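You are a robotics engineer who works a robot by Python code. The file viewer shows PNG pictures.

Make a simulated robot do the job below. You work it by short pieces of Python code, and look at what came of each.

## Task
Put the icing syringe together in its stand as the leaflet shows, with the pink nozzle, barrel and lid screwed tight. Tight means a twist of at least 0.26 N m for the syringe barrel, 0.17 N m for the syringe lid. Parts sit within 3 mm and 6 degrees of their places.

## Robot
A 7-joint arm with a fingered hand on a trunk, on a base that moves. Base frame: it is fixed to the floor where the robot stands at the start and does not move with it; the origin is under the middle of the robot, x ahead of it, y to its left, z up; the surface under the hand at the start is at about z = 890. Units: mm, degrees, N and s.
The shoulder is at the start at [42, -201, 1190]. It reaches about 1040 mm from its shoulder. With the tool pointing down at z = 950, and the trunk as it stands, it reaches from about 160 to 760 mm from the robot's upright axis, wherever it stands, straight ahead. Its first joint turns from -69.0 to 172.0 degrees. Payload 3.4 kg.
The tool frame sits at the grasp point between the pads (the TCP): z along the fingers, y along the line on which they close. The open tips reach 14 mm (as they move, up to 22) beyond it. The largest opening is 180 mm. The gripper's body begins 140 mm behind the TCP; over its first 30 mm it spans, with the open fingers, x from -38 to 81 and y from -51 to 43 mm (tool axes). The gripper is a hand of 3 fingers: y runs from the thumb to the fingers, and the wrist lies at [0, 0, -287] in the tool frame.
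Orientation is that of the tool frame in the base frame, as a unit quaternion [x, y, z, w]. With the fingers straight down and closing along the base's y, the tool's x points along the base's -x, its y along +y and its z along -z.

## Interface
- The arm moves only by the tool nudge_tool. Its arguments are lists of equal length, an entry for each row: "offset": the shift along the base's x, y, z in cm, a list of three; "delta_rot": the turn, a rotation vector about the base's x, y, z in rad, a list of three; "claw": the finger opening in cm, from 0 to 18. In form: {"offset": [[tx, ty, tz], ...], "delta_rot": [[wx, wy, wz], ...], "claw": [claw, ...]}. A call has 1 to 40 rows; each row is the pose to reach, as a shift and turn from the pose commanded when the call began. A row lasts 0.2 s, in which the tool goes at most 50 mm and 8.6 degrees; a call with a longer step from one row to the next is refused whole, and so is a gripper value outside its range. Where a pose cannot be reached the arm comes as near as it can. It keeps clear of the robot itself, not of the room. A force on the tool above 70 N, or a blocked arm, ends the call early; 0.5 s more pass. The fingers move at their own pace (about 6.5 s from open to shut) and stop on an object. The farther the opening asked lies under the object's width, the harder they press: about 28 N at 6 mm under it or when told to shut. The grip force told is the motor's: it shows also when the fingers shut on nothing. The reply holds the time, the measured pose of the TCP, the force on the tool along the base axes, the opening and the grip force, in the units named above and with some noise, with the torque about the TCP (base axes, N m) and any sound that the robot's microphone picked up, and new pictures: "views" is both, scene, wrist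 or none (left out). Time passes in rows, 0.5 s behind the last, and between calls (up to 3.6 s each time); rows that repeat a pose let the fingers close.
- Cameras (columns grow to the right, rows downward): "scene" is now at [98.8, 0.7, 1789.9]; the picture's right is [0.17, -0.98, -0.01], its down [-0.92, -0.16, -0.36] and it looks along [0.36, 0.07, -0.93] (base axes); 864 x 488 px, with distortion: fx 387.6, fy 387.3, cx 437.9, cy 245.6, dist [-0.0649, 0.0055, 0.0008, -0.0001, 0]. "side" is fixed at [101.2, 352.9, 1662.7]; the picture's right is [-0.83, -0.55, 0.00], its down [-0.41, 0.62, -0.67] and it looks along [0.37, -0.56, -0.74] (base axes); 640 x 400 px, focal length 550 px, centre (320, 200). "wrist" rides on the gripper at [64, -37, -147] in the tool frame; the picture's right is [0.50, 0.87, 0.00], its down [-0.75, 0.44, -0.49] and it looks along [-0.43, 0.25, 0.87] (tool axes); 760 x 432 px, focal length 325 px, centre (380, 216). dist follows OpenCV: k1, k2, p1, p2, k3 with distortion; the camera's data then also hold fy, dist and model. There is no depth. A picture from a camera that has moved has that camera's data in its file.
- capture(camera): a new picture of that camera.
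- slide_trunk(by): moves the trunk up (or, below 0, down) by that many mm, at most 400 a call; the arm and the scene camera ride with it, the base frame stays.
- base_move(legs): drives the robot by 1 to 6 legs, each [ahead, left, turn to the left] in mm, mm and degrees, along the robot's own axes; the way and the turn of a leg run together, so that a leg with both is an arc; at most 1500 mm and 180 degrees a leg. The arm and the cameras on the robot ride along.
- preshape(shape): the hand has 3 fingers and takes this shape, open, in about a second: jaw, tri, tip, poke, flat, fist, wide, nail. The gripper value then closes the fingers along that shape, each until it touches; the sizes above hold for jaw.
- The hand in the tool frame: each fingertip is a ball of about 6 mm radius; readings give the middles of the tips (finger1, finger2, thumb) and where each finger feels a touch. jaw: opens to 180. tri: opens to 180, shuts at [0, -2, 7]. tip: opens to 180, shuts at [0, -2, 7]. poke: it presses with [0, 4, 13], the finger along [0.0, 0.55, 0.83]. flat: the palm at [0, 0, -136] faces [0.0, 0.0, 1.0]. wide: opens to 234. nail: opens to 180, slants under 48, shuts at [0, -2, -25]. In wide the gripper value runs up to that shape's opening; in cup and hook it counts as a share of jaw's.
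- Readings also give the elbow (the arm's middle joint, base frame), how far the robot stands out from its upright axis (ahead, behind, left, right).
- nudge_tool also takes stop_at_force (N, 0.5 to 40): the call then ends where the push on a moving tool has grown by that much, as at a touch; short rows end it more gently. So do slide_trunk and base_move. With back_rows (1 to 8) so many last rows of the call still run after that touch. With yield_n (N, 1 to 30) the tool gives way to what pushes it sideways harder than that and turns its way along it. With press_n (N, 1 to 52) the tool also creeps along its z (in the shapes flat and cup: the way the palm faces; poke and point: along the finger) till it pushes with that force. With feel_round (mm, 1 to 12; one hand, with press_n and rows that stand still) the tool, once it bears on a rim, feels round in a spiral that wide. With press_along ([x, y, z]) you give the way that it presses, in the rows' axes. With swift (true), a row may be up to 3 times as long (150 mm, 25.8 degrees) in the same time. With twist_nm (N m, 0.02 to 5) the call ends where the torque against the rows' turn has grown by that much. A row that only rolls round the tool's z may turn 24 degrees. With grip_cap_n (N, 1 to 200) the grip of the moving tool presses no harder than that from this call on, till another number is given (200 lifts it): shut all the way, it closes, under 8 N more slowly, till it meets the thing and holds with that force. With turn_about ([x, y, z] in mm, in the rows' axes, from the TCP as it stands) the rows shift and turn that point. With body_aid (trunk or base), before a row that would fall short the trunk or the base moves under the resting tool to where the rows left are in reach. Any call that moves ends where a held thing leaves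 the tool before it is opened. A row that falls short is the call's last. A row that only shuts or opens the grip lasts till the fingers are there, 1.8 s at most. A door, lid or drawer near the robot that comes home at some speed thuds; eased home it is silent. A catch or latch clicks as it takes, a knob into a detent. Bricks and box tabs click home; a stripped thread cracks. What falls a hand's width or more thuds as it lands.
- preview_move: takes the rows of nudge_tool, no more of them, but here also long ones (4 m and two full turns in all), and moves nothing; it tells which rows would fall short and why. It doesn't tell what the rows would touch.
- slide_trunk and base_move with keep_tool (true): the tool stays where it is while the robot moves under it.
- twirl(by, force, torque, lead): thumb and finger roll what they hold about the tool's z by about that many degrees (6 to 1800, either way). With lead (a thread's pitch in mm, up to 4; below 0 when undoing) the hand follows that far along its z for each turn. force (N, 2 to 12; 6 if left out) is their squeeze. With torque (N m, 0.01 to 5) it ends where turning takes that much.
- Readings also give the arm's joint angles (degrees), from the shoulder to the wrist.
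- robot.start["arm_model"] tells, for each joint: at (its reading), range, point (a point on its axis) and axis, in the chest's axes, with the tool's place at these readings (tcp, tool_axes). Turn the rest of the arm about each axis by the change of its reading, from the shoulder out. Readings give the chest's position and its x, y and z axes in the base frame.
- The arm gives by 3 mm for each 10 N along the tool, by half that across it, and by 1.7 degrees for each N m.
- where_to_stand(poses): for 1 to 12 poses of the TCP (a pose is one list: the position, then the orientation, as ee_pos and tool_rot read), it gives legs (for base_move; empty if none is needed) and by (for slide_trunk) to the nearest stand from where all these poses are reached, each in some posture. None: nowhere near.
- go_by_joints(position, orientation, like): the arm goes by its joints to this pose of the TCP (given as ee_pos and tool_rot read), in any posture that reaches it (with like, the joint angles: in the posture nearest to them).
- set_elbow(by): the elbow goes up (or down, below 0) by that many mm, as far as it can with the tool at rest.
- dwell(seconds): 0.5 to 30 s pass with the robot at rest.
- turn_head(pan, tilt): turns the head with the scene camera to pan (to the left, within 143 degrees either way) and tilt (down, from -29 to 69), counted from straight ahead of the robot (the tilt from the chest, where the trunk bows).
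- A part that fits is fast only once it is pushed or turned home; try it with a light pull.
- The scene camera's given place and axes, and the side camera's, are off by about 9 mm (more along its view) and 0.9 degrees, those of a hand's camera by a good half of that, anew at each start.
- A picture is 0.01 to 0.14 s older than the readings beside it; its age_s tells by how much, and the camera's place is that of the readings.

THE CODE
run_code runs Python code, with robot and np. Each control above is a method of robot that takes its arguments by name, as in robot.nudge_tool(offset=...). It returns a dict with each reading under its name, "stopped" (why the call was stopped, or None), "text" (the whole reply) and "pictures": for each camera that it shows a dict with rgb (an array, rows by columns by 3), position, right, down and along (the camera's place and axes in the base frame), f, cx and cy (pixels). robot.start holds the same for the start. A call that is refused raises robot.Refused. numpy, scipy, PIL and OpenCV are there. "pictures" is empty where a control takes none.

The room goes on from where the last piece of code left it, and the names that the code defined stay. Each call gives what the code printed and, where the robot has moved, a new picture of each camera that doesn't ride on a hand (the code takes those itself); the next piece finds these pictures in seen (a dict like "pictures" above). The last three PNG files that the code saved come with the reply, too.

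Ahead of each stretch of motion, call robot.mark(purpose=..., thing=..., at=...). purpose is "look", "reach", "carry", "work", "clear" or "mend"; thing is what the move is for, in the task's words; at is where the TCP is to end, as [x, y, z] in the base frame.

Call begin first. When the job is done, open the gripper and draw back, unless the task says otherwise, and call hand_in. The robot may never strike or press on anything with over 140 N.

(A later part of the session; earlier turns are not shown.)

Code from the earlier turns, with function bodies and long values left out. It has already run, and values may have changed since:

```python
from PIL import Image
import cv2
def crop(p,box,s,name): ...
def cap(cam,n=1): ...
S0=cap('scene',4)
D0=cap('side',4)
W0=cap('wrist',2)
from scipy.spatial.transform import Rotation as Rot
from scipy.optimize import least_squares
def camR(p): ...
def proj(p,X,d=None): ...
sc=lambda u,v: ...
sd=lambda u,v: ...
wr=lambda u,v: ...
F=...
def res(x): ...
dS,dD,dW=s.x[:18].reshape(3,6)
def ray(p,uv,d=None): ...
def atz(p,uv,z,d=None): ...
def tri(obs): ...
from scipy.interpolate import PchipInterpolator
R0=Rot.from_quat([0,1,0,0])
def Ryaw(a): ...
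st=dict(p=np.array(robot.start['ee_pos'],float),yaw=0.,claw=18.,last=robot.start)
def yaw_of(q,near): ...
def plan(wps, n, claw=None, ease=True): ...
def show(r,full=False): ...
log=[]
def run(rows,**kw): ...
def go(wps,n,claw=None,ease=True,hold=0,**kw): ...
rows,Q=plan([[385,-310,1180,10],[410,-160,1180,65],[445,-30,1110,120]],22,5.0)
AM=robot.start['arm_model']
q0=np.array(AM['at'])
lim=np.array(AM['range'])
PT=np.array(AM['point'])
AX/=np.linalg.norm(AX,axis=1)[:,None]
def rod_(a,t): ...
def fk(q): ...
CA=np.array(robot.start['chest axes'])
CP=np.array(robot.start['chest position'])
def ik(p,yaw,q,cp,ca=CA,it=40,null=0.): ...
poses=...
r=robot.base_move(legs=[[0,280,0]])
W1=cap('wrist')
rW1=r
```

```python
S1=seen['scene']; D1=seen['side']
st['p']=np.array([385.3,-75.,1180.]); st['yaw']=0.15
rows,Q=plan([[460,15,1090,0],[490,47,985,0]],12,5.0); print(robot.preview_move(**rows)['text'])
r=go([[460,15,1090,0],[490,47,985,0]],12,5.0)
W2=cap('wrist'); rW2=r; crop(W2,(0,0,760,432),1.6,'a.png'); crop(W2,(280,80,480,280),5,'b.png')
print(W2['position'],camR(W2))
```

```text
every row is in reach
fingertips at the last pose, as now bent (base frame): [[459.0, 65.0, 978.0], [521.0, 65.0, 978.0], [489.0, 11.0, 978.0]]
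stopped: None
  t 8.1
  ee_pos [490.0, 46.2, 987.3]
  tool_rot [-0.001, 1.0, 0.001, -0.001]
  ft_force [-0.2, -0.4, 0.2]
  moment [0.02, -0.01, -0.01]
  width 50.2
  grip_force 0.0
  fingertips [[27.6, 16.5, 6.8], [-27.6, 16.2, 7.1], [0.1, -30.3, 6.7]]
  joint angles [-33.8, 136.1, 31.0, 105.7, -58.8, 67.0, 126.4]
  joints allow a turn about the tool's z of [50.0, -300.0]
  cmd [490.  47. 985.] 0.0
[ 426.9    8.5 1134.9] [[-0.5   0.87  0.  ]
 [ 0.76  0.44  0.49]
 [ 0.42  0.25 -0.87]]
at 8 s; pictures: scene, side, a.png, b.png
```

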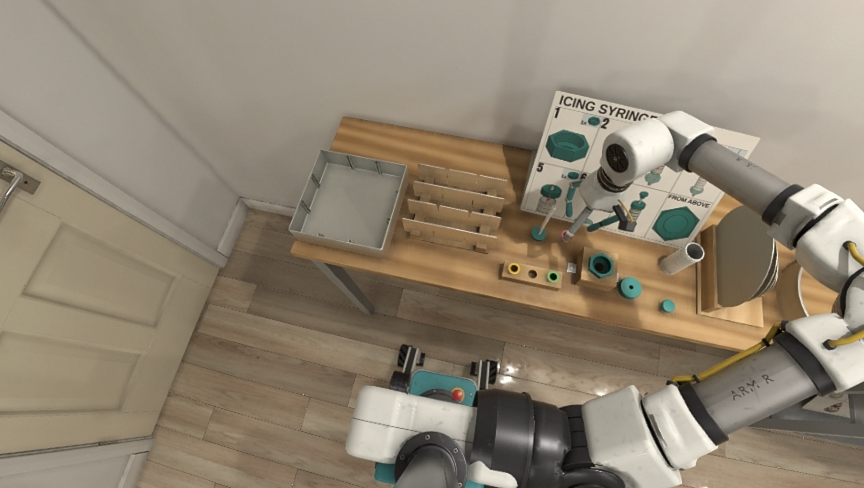

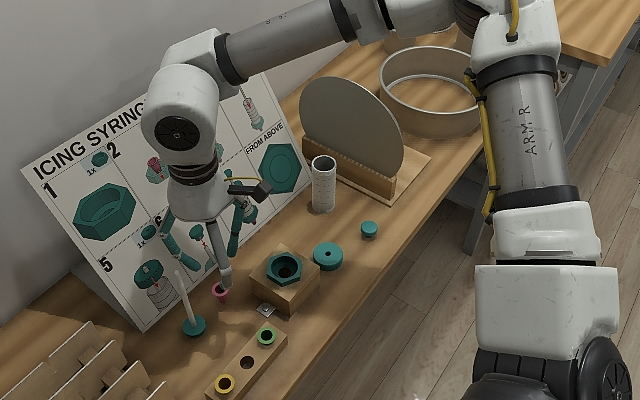

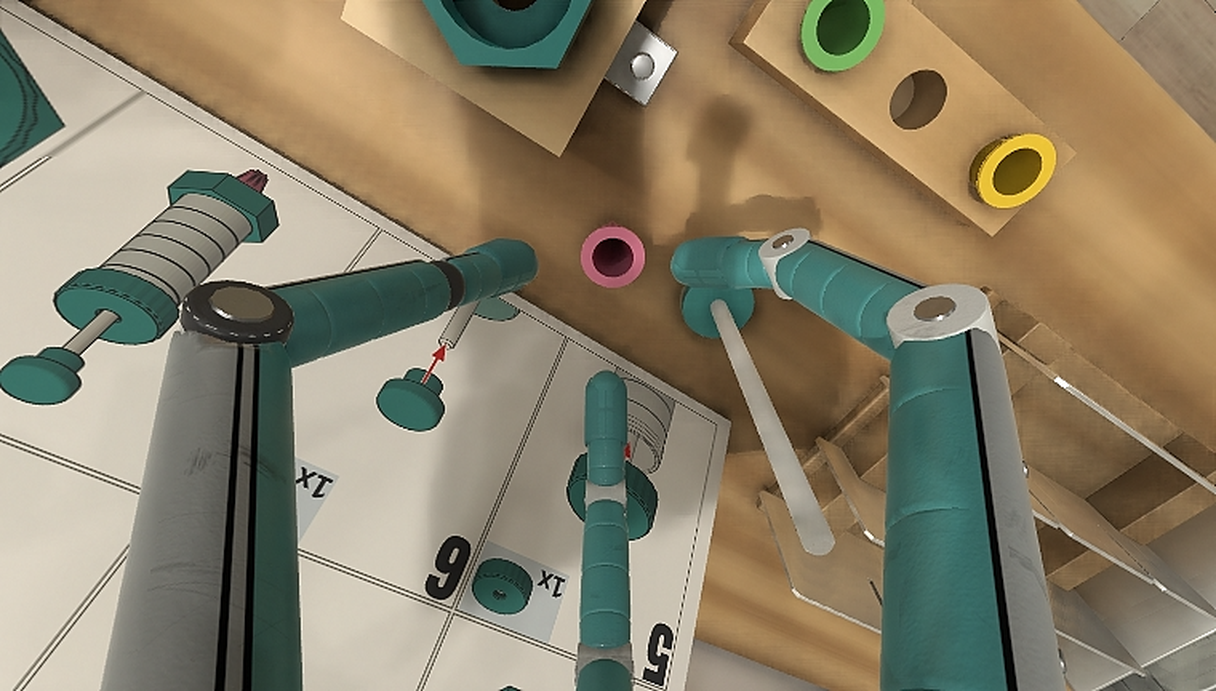

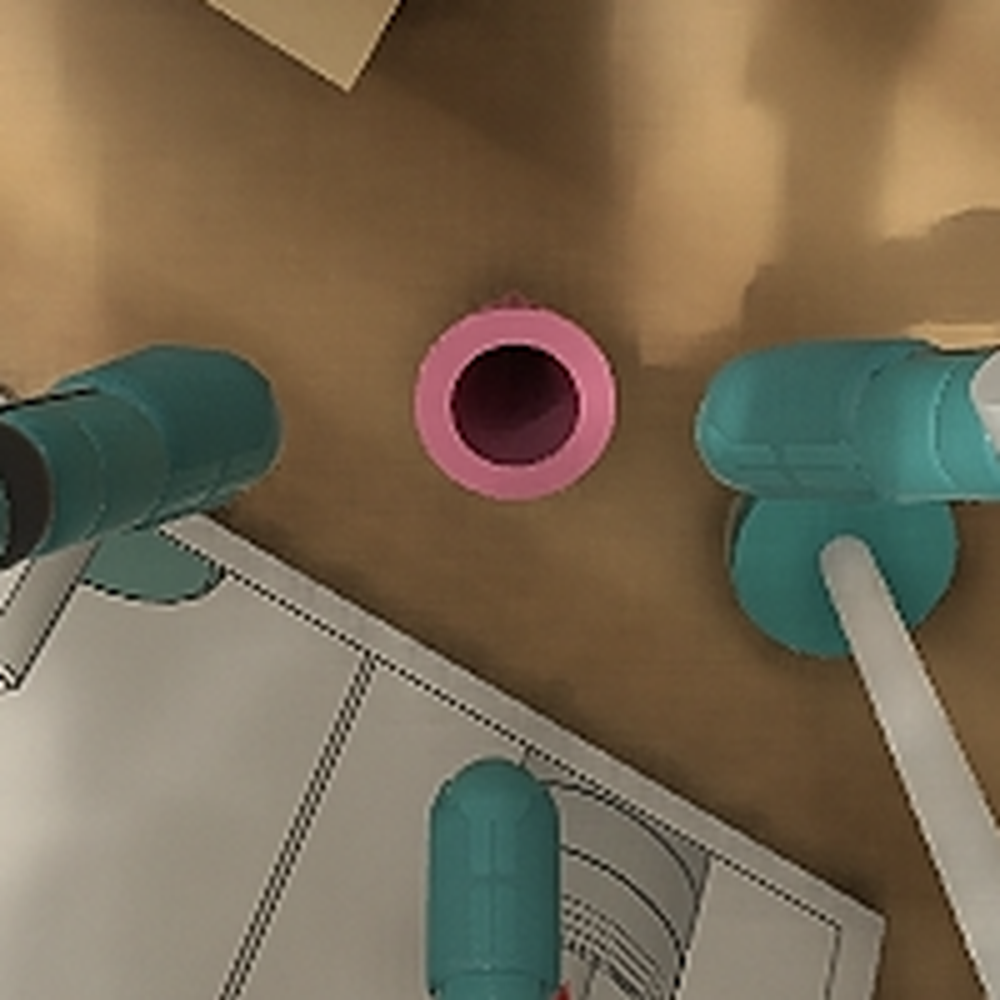

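```python
from scipy.ndimage import map_coordinates, gaussian_filter
S2=seen['scene']; D2=seen['side']
def circ(c,r,n=72,a0=0,a1=360):
    a=np.radians(np.linspace(a0,a1,n,endpoint=False)); return np.array(c)+r*np.c_[np.cos(a),np.sin(a),0*a]
def overlay(p,box,s,name,pts=(),lines=()):
    im=Image.fromarray(p['rgb']).crop(box); im=np.array(im.resize((int(im.width*s),int(im.height*s)),Image.BICUBIC))
    for L in lines:
        q=((np.array(L)-box[:2])*s-.5); cv2.polylines(im,[(q*16).astype(np.int32)],True,(255,0,0),1,cv2.LINE_AA,4)
    for u in pts:
        q=((np.array(u)-box[:2])*s-.5); cv2.circle(im,tuple((q*16).astype(int).tolist()),32,(255,255,0),-1,cv2.LINE_AA,4)
    if name: Image.fromarray(im).save(name)
    return im
def tips_world(r): return np.array(r['ee_pos'])+Rot.from_quat(r['tool_rot']).apply(np.array(r['fingertips']))
# nominal wrist cam in tool frame
for W,rr in [(W0,robot.start),(W1,rW1),(W2,rW2)]:
    Rt=Rot.from_quat(rr['tool_rot']); print(Rt.inv().apply(W['position']-np.array(rr['ee_pos'])), (Rt.inv().apply(camR(W))*100).ravel())
def ballline(p,X,rad,d=None):
    u=proj(p,X,d)[0]; dist=(X-p['position'])@p['along']; a=np.linspace(0,6.283,40); return u+p['f']*rad/dist*np.c_[np.cos(a),np.sin(a)]
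overlay(W2,(280,120,480,280),6,'a.png',lines=[ballline(W2,X,6) for X in tips_world(rW2)])
overlay(W1,(180,0,500,310),4,'b.png',lines=[ballline(W1,X,6) for X in tips_world(rW1)])
overlay(D2,(160,200,280,340),8,'c.png',lines=[ballline(D2,X,6,dD) for X in tips_world(rW2)])
```

```text
[  64.    -37.01 -147.27] [ 49.98  86.61   0.09 -75.49  43.61 -48.99 -42.48  24.42  87.18]
[  63.37  -35.88 -148.05] [ 50.01  86.59   0.21 -75.33  43.64 -49.21 -42.71  24.44  87.04]
[  63.47  -37.28 -147.55] [ 49.82  86.71   0.12 -75.53  43.47 -49.05 -42.58  24.35  87.14]
at 8 s; pictures: a.png, b.png, c.png
```

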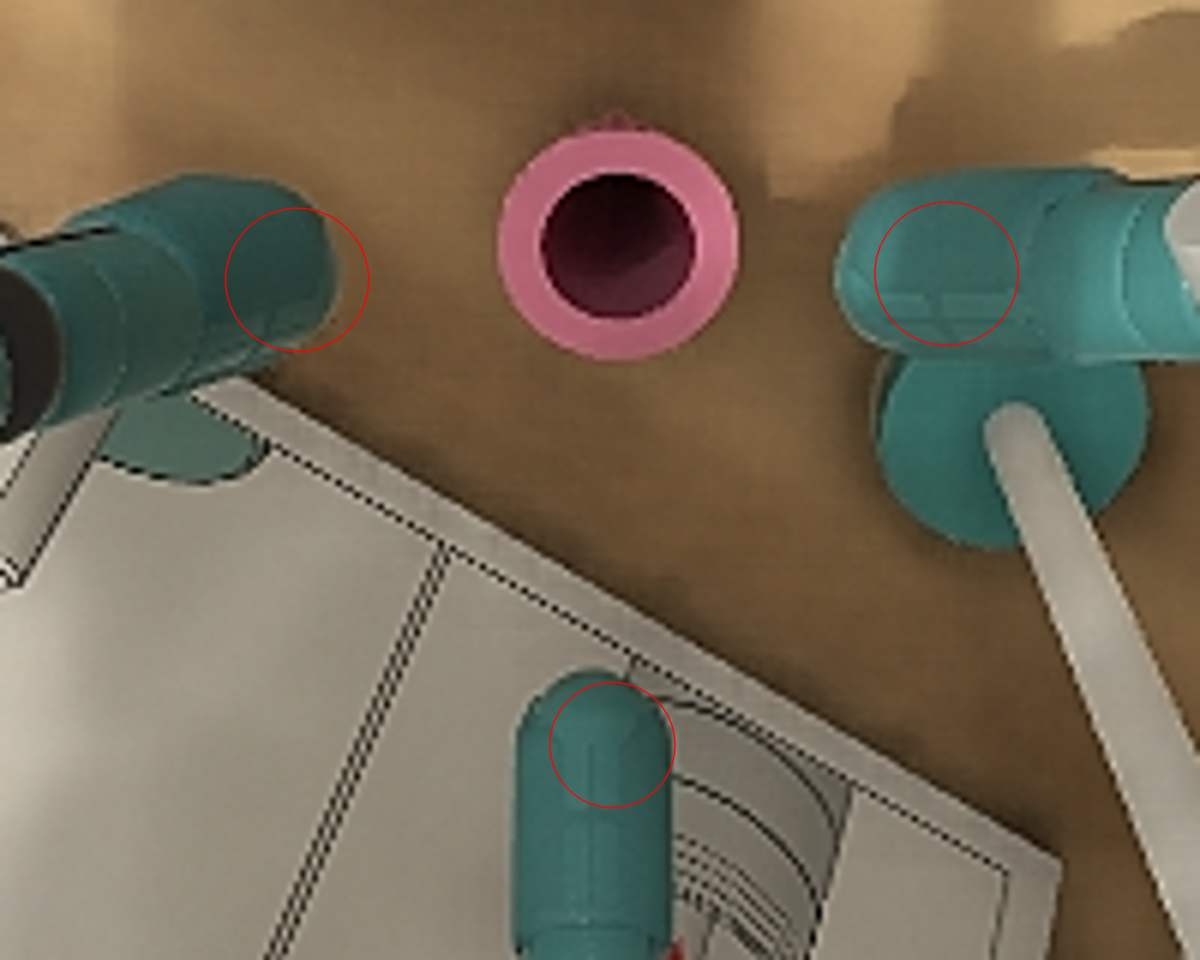

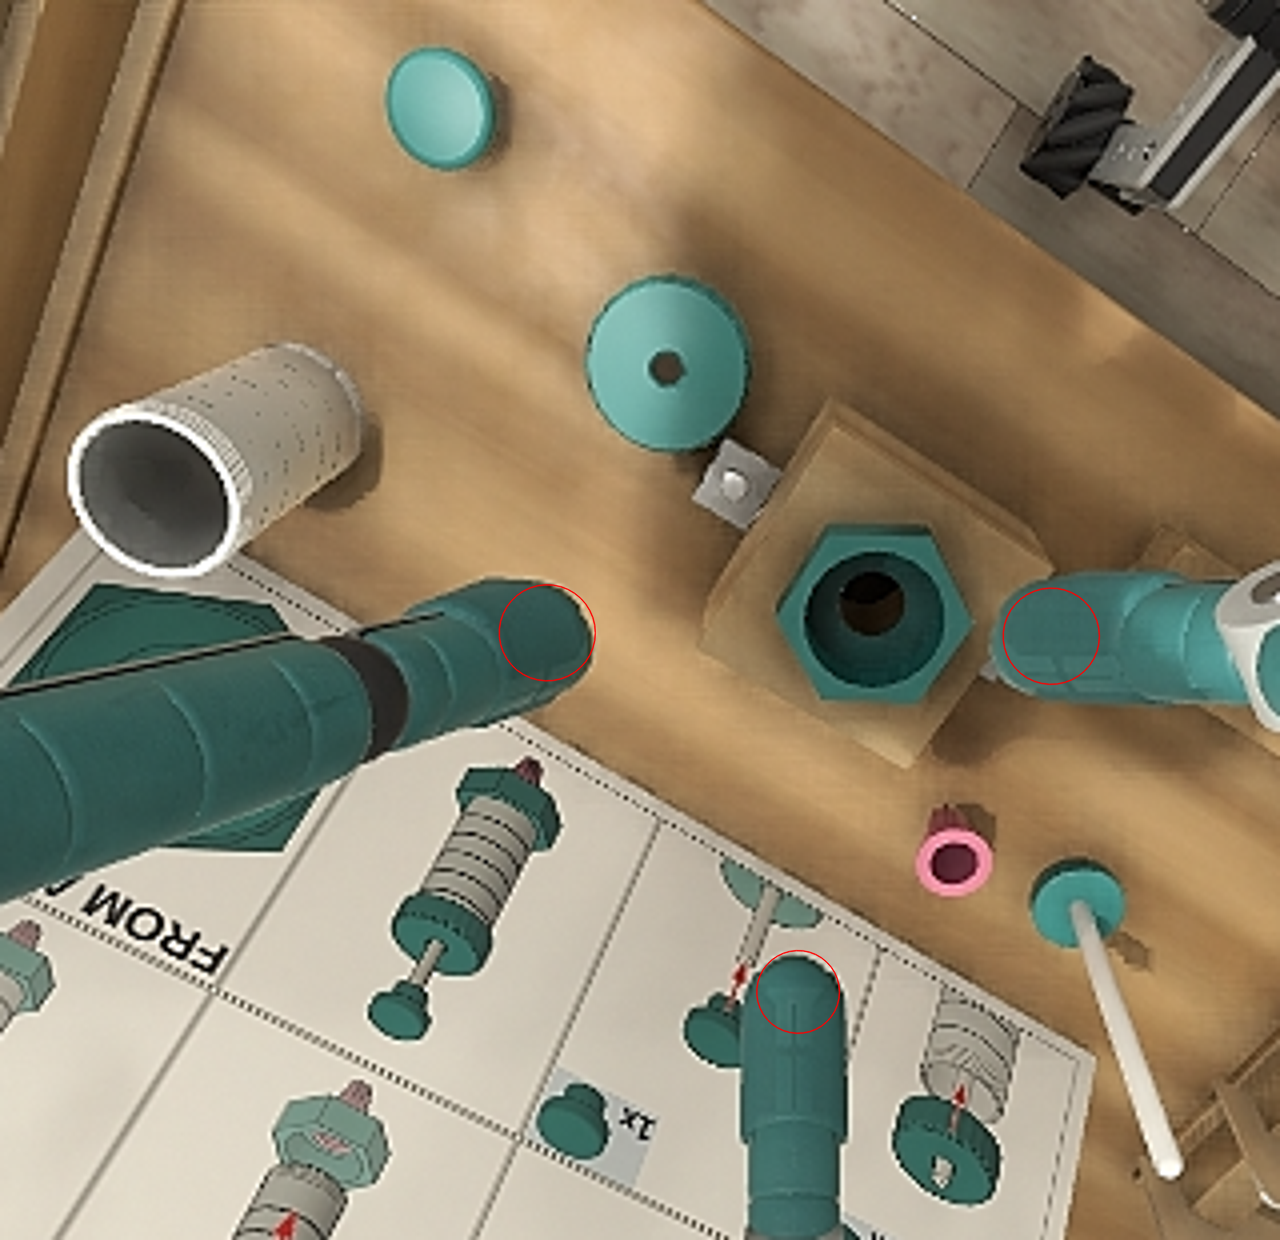

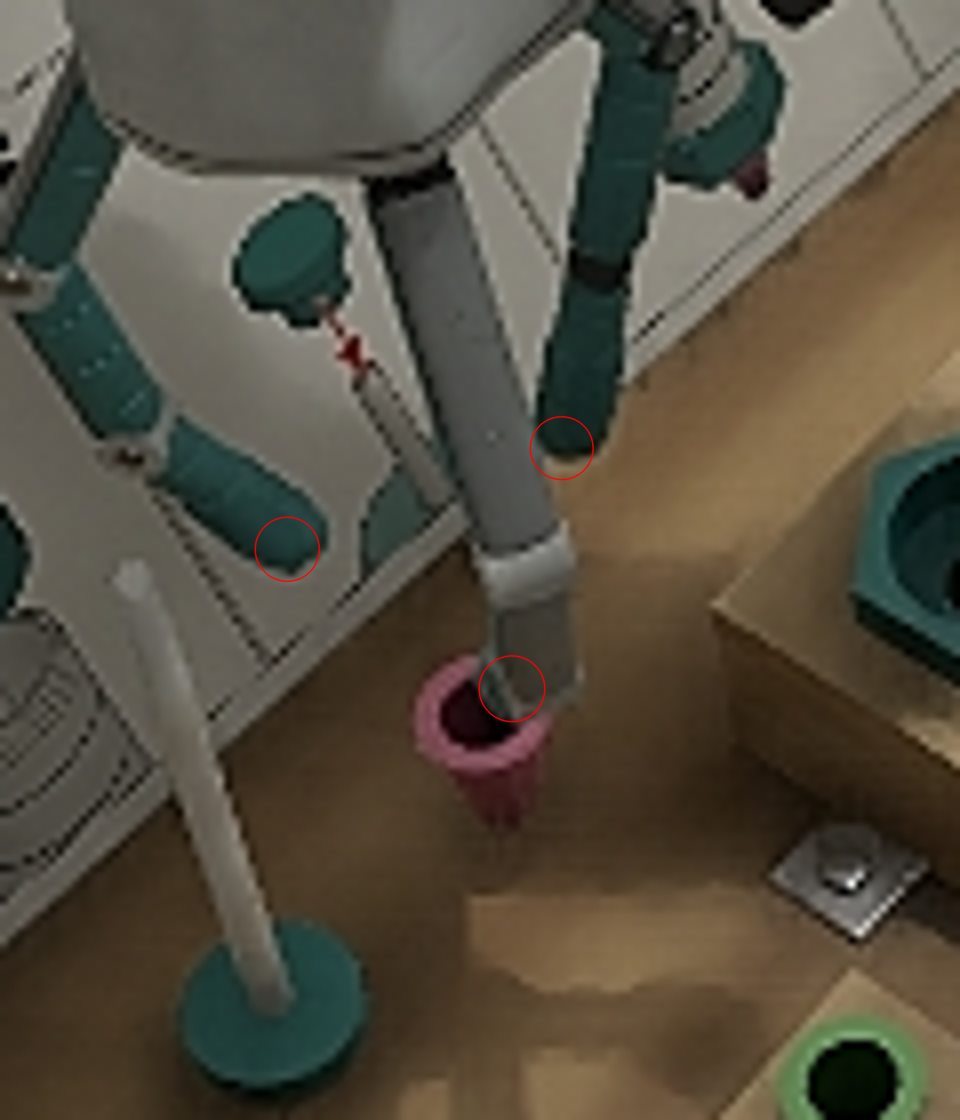

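```python
for i in range(3):
    c=robot.capture(camera='wrist'); print(c['pictures']['wrist']['position'], [k for k in c])
def edges(p,c,r,d,w=2.5,n=48,sign=0,a0=0,a1=360,thr=6):
    X=circ(c,r,n,a0,a1); u=proj(p,X,d); t=proj(p,circ(c,r,n,a0+1,a1+1),d)-u; t/=np.linalg.norm(t,axis=1)[:,None]
    nn=np.c_[t[:,1],-t[:,0]]; nn*=np.sign(((u-proj(p,c,d))*nn).sum(1))[:,None]
    s=np.arange(-w-.5,w+.51,.1); im=p['rgb'].astype(float); out=[]
    for ui,ni in zip(u,nn):
        q=ui+s[:,None]*ni-.5
        if q.min()<1 or q[:,0].max()>im.shape[1]-2 or q[:,1].max()>im.shape[0]-2: continue
        v=np.stack([map_coordinates(im[...,k],[q[:,1],q[:,0]],order=1) for k in range(3)],1)
        dv=v[10:]-v[:-10]; g=np.linalg.norm(dv,axis=1) if sign==0 else sign*dv.sum(1)/1.73
        k=g.argmax()
        if 0<k<len(g)-1 and g[k]>thr: out.append(ui+s[k+5]*ni)
    return np.array(out).reshape(-1,2)
def rays(p,U,d):
    U=np.atleast_2d(U); xy=np.c_[(U[:,0]-p['cx'])/p['f'],(U[:,1]-p['cy'])/p.get('fy',p['f'])]
    if 'dist' in p: xy=cv2.undistortPoints(xy[:,None,:].astype(float),np.eye(3),np.array(p['dist']))[:,0]
    v=Rot.from_rotvec(d[3:]).apply(np.c_[xy,np.ones(len(xy))]); R=camR(p); return np.array(p['position'])+d[:3]@R, v@R
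def onz(p,U,z,d):
    o,v=rays(p,U,d); return o+v*((z-o[2])/v[:,2])[:,None]
def fitc(p,c,r,d,sign=0,w=3,fixr=False,**kw):
    c=np.array(c,float)
    for ww in (w,2,1.5):
        E=edges(p,c,r,d,ww,sign=sign,**kw)
        if len(E)<6: return None
        X=onz(p,E,c[2],d)
        s=least_squares(lambda x:np.r_[np.linalg.norm(X[:,:2]-x[:2],axis=1)-(r if fixr else x[2])],[c[0],c[1],r],loss='cauchy',f_scale=.25)
        c[:2]=s.x[:2]; r=r if fixr else s.x[2]
    return c,r,E,np.median(np.abs(s.fun))
V={'S0':(S0,0),'D0':(D0,1),'W0':(W0,2),'W1':(W1,2),'W2':(W2,2),'S1':(S1,0)}
w1=lambda u,v:(180+u/4,v/4)
seeds={'noz':(929,8,1,{'S0':sc(427,272),'D0':sd(302,745),'W0':wr(921,493),'W1':w1(954,862),'W2':(383,160.8),'S1':(567,234.5)}),
'ring':(950,21,1,{'S0':sc(595,440),'D0':sd(622,637),'W0':wr(930,424),'W1':w1(874,620),'S1':(601,264)}),
'bar':(1003,17.5,1,{'S0':sc(1128,351),'D0':sd(820,118),'W0':wr(728,420),'W1':w1(156,492)}),
'yel':(936,8,1,{'S0':sc(89,463),'D0':sd(324,1217),'W2':wr(1017,171),'S1':(514,268)}),
'green':(936,8,1,{'S0':sc(314,510),'D0':sd(533,975),'W2':wr(843,26),'S1':(553,275.5)}),
'hole':(924,10,1,{'S0':sc(203,497),'D0':sd(435,1111),'W2':wr(918,99),'S1':(532.5,273.5)}),
'lid':(909,4.7,1,{'S0':sc(796,576),'D0':sd(840,568),'W0':wr(851,336),'W1':w1(666,368),'S1':(630.5,286.5)})}
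dd=[dS,dD,dW]; OB={}
for n,(z,r,sg,ob) in seeds.items():
    OB[n]={}
    for k,uv in ob.items():
        p,i=V[k]; f=fitc(p,atz(p,uv,z,dd[i]),r,dd[i],sg,w=2.5)
        if f is None: print(n,k,None); continue
        OB[n][k]=proj(p,f[0],dd[i])[0]; print(n,k,f[0],round(f[1],2),len(f[2]),round(f[3],2),OB[n][k]-uv)
```

```text
[ 426.9    8.5 1134.9] ['stopped', 'text', 'taken', 'pictures']
[ 426.9    8.5 1134.9] ['stopped', 'text', 'taken', 'pictures']
[ 426.9    8.5 1134.9] ['stopped', 'text', 'taken', 'pictures']
noz S0 [490.94  47.78 929.  ] 8.29 48 0.42 [ 0.11 -0.14]
noz D0 [490.7   47.67 929.  ] 8.64 48 0.17 [0.11 0.  ]
noz W0 [492.77  50.03 929.  ] 8.52 48 0.35 [0.01 1.4 ]
noz W1 [494.19  50.38 929.  ] 8.51 48 0.24 [-0.02  0.48]
noz W2 [492.33  47.67 929.  ] 8.65 48 0.07 [0.08 0.57]
noz S1 [490.61  46.98 929.  ] 7.91 48 0.25 [0.03 0.49]
ring S0 [422.93 -28.65 950.  ] 21.21 48 0.38 [ 0.03 -0.12]
ring D0 [423.21 -30.73 950.  ] 21.17 47 0.25 [ 0.05 -0.45]
ring W0 [419.41 -31.18 950.  ] 21.39 27 0.69 [ 0.18 -0.36]
ring W1 [425.78 -25.82 950.  ] 21.54 48 0.21 [0.13 0.37]
ring S1 [423.15 -31.73 950.  ] 21.01 48 0.3 [1.03 0.53]
bar S0 [ 470.92 -213.86 1003.  ] 17.84 48 0.35 [-0.02  0.33]
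bar D0 [ 470.45 -213.51 1003.  ] 18.23 48 0.39 [0.15 0.03]
bar W0 [ 472.02 -212.88 1003.  ] 18.45 48 0.19 [0.52 0.66]
bar W1 [ 473.25 -211.38 1003.  ] 18.34 48 0.12 [-0.53  1.23]
yel S0 [382.71 162.9  936.  ] 8.18 48 0.4 [-0.11  0.15]
yel D0 [382.39 163.21 936.  ] 8.61 48 0.17 [-0.13  0.33]
yel W2 [385.68 161.77 936.  ] 8.61 48 0.1 [0.08 0.88]
yel S1 [382.4  162.31 936.  ] 8.18 48 0.33 [0.4  0.31]
green S0 [379.5   72.68 936.  ] 8.21 48 0.26 [0.13 0.22]
green D0 [379.48  73.18 936.  ] 8.48 48 0.16 [0.11 0.2 ]
green W2 [382.38  72.28 936.  ] 8.66 35 0.09 [ 0.07 -0.36]
green S1 [379.33  72.21 936.  ] 8.27 48 0.19 [0.48 1.01]
hole S0 [380.82 117.46 924.  ] 9.9 48 0.31 [0.12 0.27]
hole D0 [381.05 118.21 924.  ] 10.08 48 0.13 [0.08 0.29]
hole W2 [383.97 117.01 924.  ] 10.24 48 0.07 [0.04 1.  ]
hole S1 [380.71 117.23 924.  ] 9.88 48 0.24 [0.24 0.45]
lid S0 [ 396.35 -117.13  909.  ] 4.96 48 0.22 [0.29 0.05]
lid D0 [ 396.36 -116.17  909.  ] 4.7 48 0.27 [0.19 0.25]
lid W0 [ 397.72 -115.45  909.  ] 4.7 48 0.16 [0.62 0.13]
lid W1 [ 399.63 -114.31  909.  ] 5.19 48 0.26 [0.01 0.21]
lid S1 [ 396.27 -118.63  909.  ] 4.69 48 0.37 [0.86 0.53]
at 8 s; pictures: none, as the robot has not moved
```

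```python
for n in ['rod','knob','bFL','bFR','bNR','bNL','scrL']:
    OB[n]={k:np.array(uv) for k,uv in zip(['S0','D0','W0'],F[n]) if uv is not None}
OB['rod'].update(W1=w1(1169,1166),W2=wr(819,541)); OB['knob'].update(W1=w1(439,110))
OB['bFL'].update(W1=w1(907,769),W2=(349.4,98.4)); OB['bFR'].update(W1=w1(699,650)); OB['bNR'].update(W1=w1(838,425)); OB['scrL'].update(W2=wr(643,65))
SIG={n:(.3 if n in seeds else .7) for n in OB}
WT=dict(position=np.array([64.,-37.,-147.27]),right=np.array([.5,.866,0]),down=np.array([-.7549,.4358,-.490]),along=np.array([-.4244,.245,.8717]),f=325.,cx=380.,cy=216.)
def tips_sym(w): r=w/2+6; return np.array([[r*.866,r/2,7],[-r*.866,r/2,7],[0,-r,7]])
TIPOBS=[(tips_sym(50.3),np.array([[910,270],[593,735],[262,262]])/6+[280,120])]
def BA(verbose=True):
    global dd,PX,dV
    ns=list(OB); ks=list(V)
    X0=np.array([tri([(V[k][0],uv,dd[V[k][1]]) for k,uv in OB[n].items()]) for n in ns])
    idx={k:[i for i,n in enumerate(ns) if k in OB[n]] for k in ks}
    UV={k:np.array([OB[ns[i]][k] for i in idx[k]]) for k in ks}; SG={k:np.array([SIG.get(ns[i],.5) for i in idx[k]])[:,None] for k in ks}
    def res(x):
        ds=x[:18].reshape(3,6); e=x[18:18+6*len(ks)].reshape(-1,6); X=x[18+6*len(ks):].reshape(-1,3); o=[]
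        for j,k in enumerate(ks):
            if idx[k]: o.append(((proj(V[k][0],X[idx[k]],ds[V[k][1]]+e[j])-UV[k])/SG[k]).ravel())
        for T,U in TIPOBS: o.append(((proj(WT,T,ds[2])-U)/1.5).ravel())
        o.append((e/np.r_[[.5]*3,[np.radians(.1)]*3]).ravel())
        for d,s in zip(ds,[1,1,.6]): o.append(d/(s*np.r_[5,5,8,[np.radians(.55)]*3]))
        return np.concatenate(o)
    s=least_squares(res,np.r_[np.ravel(dd),np.zeros(6*len(ks)),X0.ravel()],x_scale='jac',loss='soft_l1',f_scale=2)
    dd=list(s.x[:18].reshape(3,6)); e=s.x[18:18+6*len(ks)].reshape(-1,6); dV={k:dd[V[k][1]]+e[j] for j,k in enumerate(ks)}
    PX=dict(zip(ns,s.x[18+6*len(ks):].reshape(-1,3))); sd_=np.sqrt(np.diag(np.linalg.inv(s.jac.T@s.jac)))[18+6*len(ks):].reshape(-1,3)
    if verbose:
        print('cost',s.cost,len(s.fun)-len(s.x)); print(np.array(dd)*[1,1,1,57.3,57.3,57.3])
        for n,g in zip(ns,sd_): print(n,PX[n],g)
        for T,U in TIPOBS: print('tips',(proj(WT,T,dd[2])-U).ravel())
BA()
print('noz outer',fitc(W2,PX['noz'],13.3,dV['W2'])[:2])
for k,uv in [('D0',sd(650,888)),('D0',sd(799,718)),('D0',sd(456,762))]:
    print([atz(V[k][0],uv,z,dV[k]) for z in (890,895)])
c=PX['noz']; L=[proj(D0,circ(c,13.3),dV['D0']),proj(D0,circ(c-[0,0,3],13.3),dV['D0']),proj(D0,circ([c[0],c[1],892],5),dV['D0'])]
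c=PX['ring']; L+=[proj(D0,circ(c,21.3),dV['D0']),proj(D0,circ(c-[0,0,14],10.5),dV['D0'])]
overlay(D0,(200,240,330,320),9,'a.png',lines=L)
crop(W1,(230,260,380,420),7,'b.png'); crop(W2,(0,90,300,290),4,'c.png')
```

```text
cost 37.0473354965616 78
[[-0.31  5.    8.33 -0.8  -0.49 -0.36]
 [-3.81  4.7  -1.41 -0.23  0.12 -0.27]
 [ 1.36  1.34 -0.53  0.07 -0.15  0.41]]
noz [491.38  50.05 926.15] [1.26 0.97 2.64]
ring [422.5  -26.8  948.62] [1.16 0.94 2.48]
bar [ 470.73 -211.43 1000.4 ] [1.2  0.89 2.28]
yel [384.06 165.84 931.57] [1.2  1.23 2.45]
green [380.62  75.42 931.62] [1.14 1.01 2.41]
hole [382.26 120.58 919.52] [1.18 1.12 2.47]
lid [ 396.55 -114.22  906.27] [1.23 0.98 2.49]
rod [ 495.68  112.49 1043.58] [1.26 1.22 2.25]
knob [ 366.41 -200.62  909.33] [1.35 1.11 2.69]
bFL [464.3   11.77 936.54] [1.27 0.96 3.04]
bFR [459.93 -67.76 939.67] [1.36 1.08 2.68]
bNR [380.53 -64.26 938.49] [1.24 1.09 2.61]
bNL [382.88  15.34 938.93] [2.05 1.82 4.66]
scrL [423.2   25.39 895.48] [1.24 1.05 3.22]
tips [-0.19 -0.78 -0.07 -0.54  0.66  1.38]
noz outer (array([491.21,  49.89, 926.15]), np.float64(13.643620006101933))
[array([384.61,  14.27, 890.  ]), array([382.78,  16.5 , 895.  ])]
[array([380.88, -64.96, 890.  ]), array([379.07, -62.21, 895.  ])]
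[array([464.62,  11.93, 890.  ]), array([462.26,  14.18, 895.  ])]
at 8 s; pictures: a.png, b.png, c.png
```

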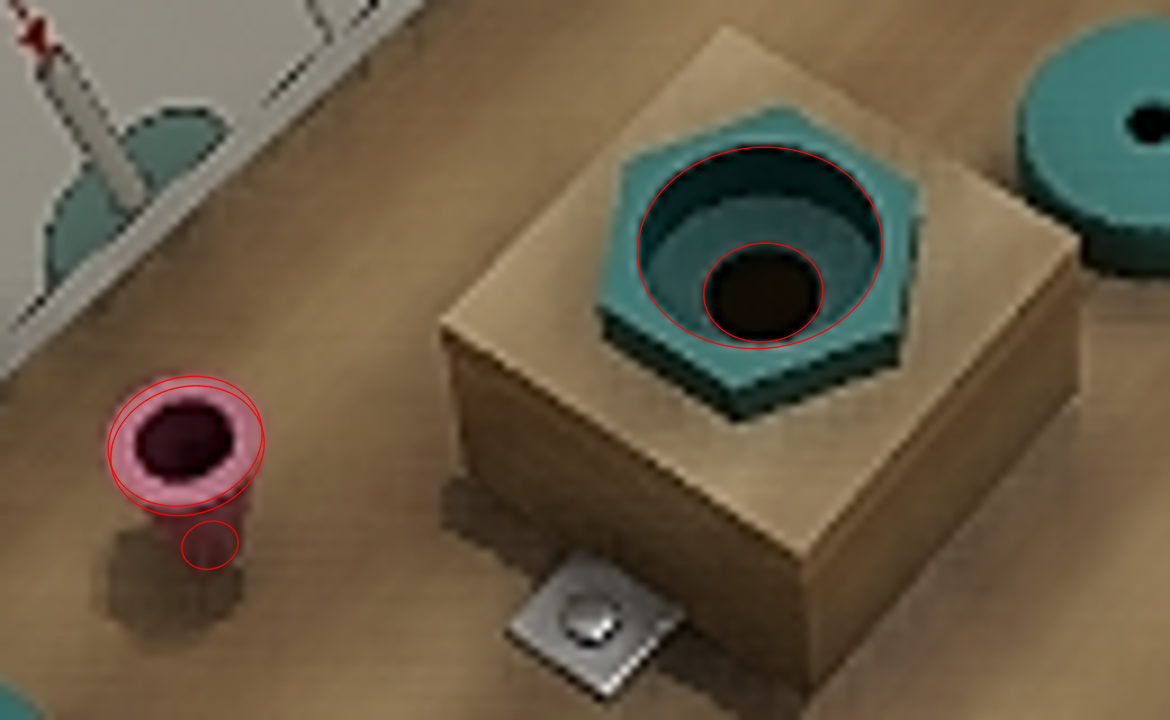

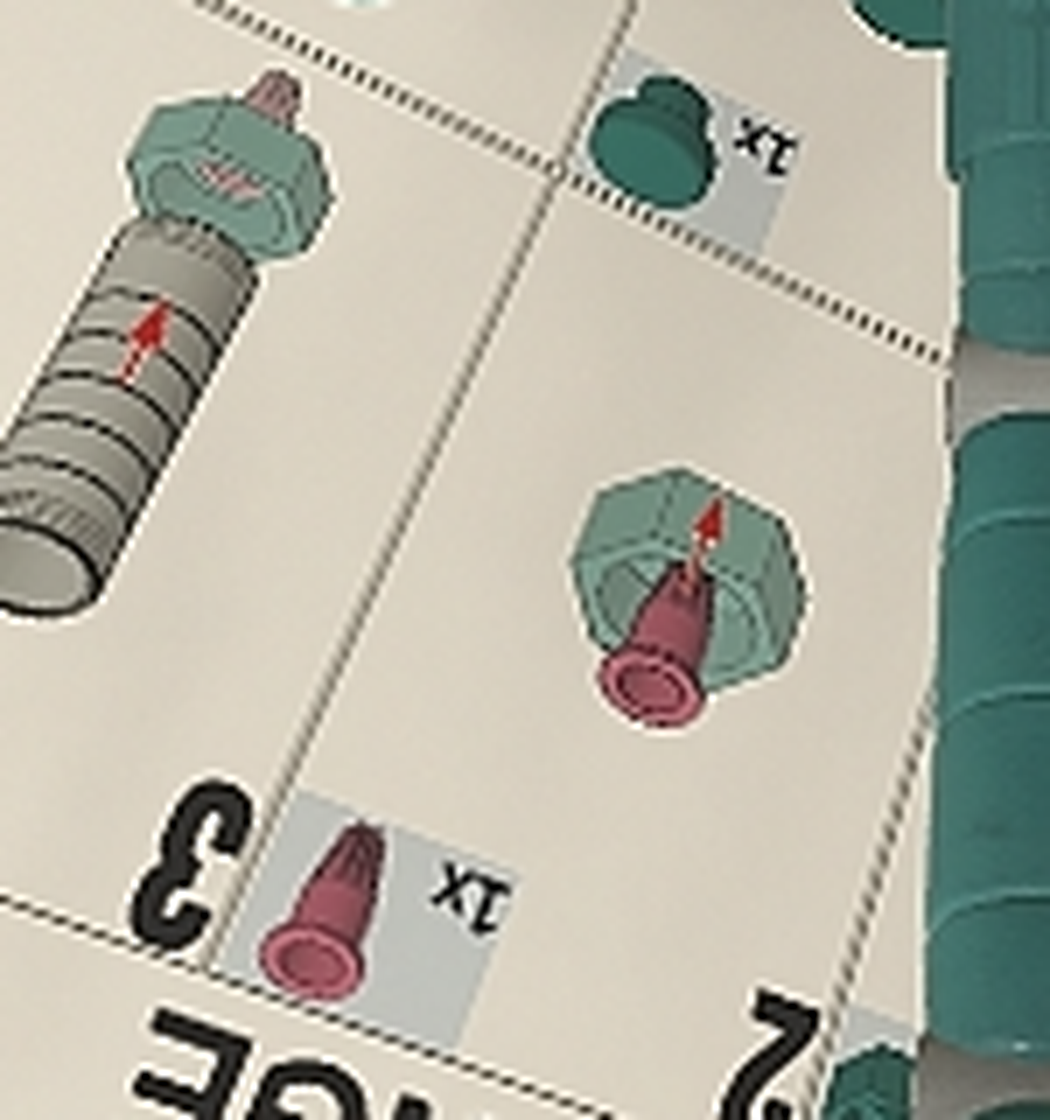

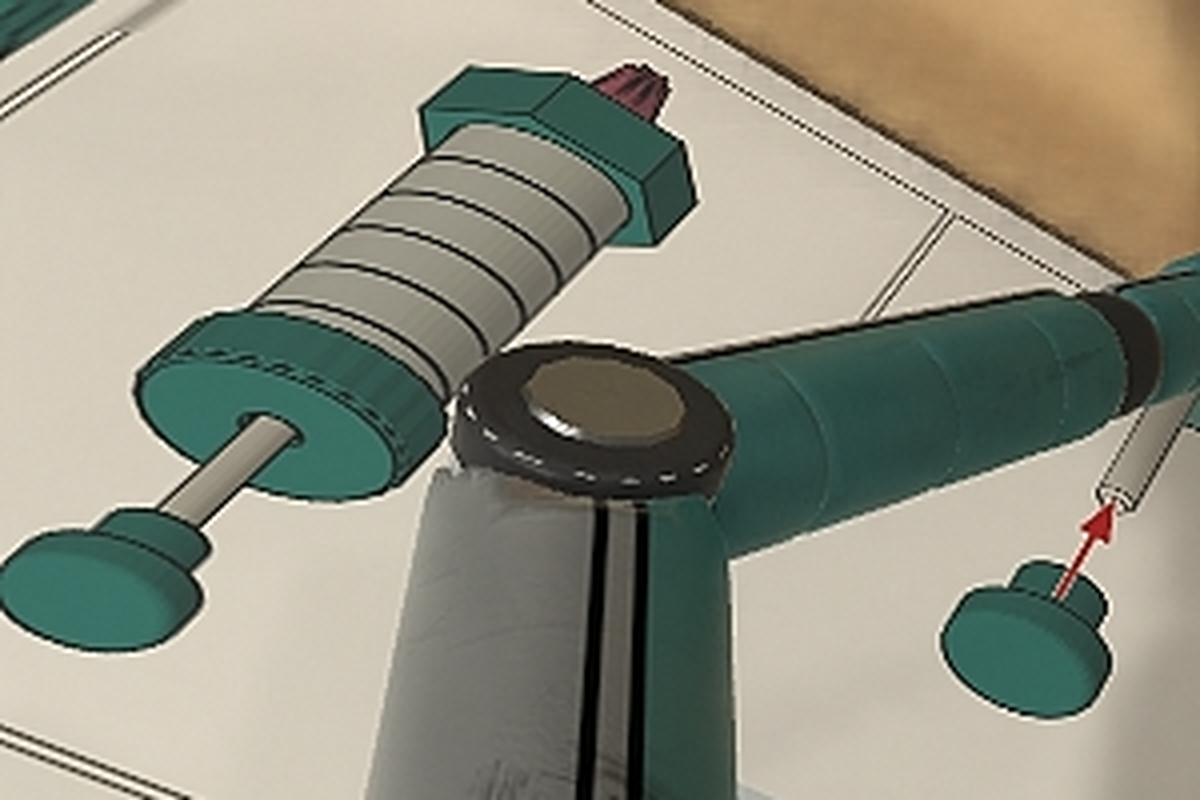

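```python
st['p']=np.array([490.3,46.1,987.4])
r=go([[491.3,50,930,0]],7,4.0)
W3=cap('wrist'); rW3=r
def tcp_of(W):
    Rt=camR(W).T@camR(WT); return W['position']-Rt@WT['position']
print(tcp_of(W3))
f=fitc(W3,PX['noz'],8.7,dd[2],1,w=5); print(f[:2],f[3])
V['W3']=(W3,2); OB['noz']['W3']=proj(W3,f[0],dd[2])[0]
f=fitc(W3,PX['yel'],8.7,dd[2],1,w=5)
if f is not None: print(f[:2],f[3]); OB['yel']['W3']=proj(W3,f[0],dd[2])[0]
BA()
for k in ['W2','W3']: print(k,fitc(V[k][0],PX['noz'],8.7,dV[k],1)[:2],fitc(V[k][0],PX['noz'],13.6,dV[k])[:2])
crop(W3,(0,0,760,432),1.6,'a.png'); overlay(W3,(300,120,460,280),6,'b.png',pts=proj(WT,[[0,0,7]],dd[2]))
```

```text
stopped: None
  t 9.9
  ee_pos [491.0, 52.5, 928.5]
  tool_rot [-0.001, 1.0, 0.001, -0.001]
  ft_force [-0.2, 0.5, 0.1]
  moment [0.03, 0.02, 0.0]
  width 40.1
  grip_force 0.0
  fingertips [[22.4, 13.5, 6.5], [-22.1, 13.4, 6.8], [0.1, -26.7, 7.3]]
  joint angles [-39.3, 137.9, 28.9, 106.8, -61.9, 59.5, 128.7]
  joints allow a turn about the tool's z of [50.0, -300.0]
  cmd [491.3  50.  930. ] 0.0
[493.04  53.4  928.24]
Traceback (most recent call last):
  File "code11", line 8, in <module>
    f=fitc(W3,PX['noz'],8.7,dd[2],1,w=5); print(f[:2],f[3])
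                                                ~^^^^
TypeError: 'NoneType' object is not subscriptable
at 10 s; pictures: scene, side
```

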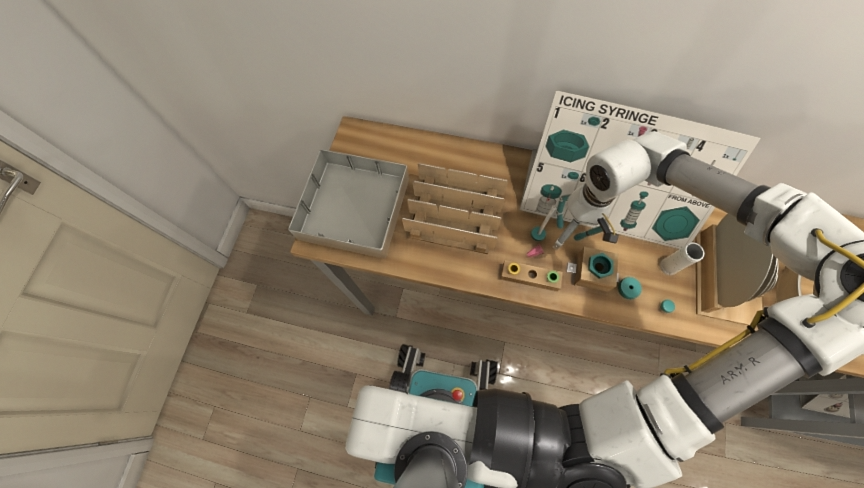

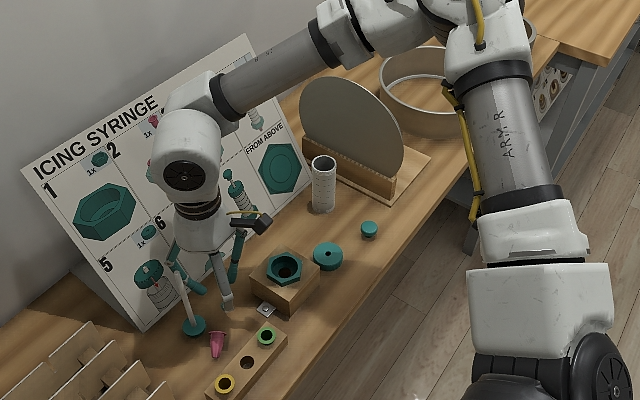

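```python
S3=seen['scene']; D3=seen['side']
print(rW3['text'])
W3b=cap('wrist'); print(tcp_of(W3b))
a=np.vstack([W3['rgb'],W3b['rgb']]); Image.fromarray(a).resize((1140,1296),Image.LANCZOS).save('a.png')
crop(D3,(160,260,300,400),8,'b.png'); crop(S3,(490,200,620,300),9,'c.png')
```

```text
t: 9.9
ee_pos: [491.0, 52.5, 928.5]
tool_rot: [-0.001, 1.0, 0.001, -0.001]
ft_force: [-0.2, 0.5, 0.1]
moment: [0.03, 0.02, 0.0]
width: 40.1
grip_force: 0.0
shape: jaw
fingertips: [[22.4, 13.5, 6.5], [-22.1, 13.4, 6.8], [0.1, -26.7, 7.3]]
joint angles: [-39.3, 137.9, 28.9, 106.8, -61.9, 59.5, 128.7]
elbow: [265.9, -168.3, 1391.1]
joints allow a turn about the tool's z of: [50.0, -300.0]
trunk travel left (down, up): [-298.0, 245.0]
robot x, y, heading: [-1.5, 279.1, -0.1]
stands out: [592.0, 262.0, 258.0, 540.0]
chest position: [26.2, 272.7, 1191.6]
chest axes: [[0.997, 0.0033, -0.0767], [-0.0029, 1.0, 0.0045], [0.0767, -0.0043, 0.997]]
head pan, tilt: [9.9, 68.7]
[493.04  53.4  928.24]
at 10 s; pictures: a.png, b.png, c.png
```

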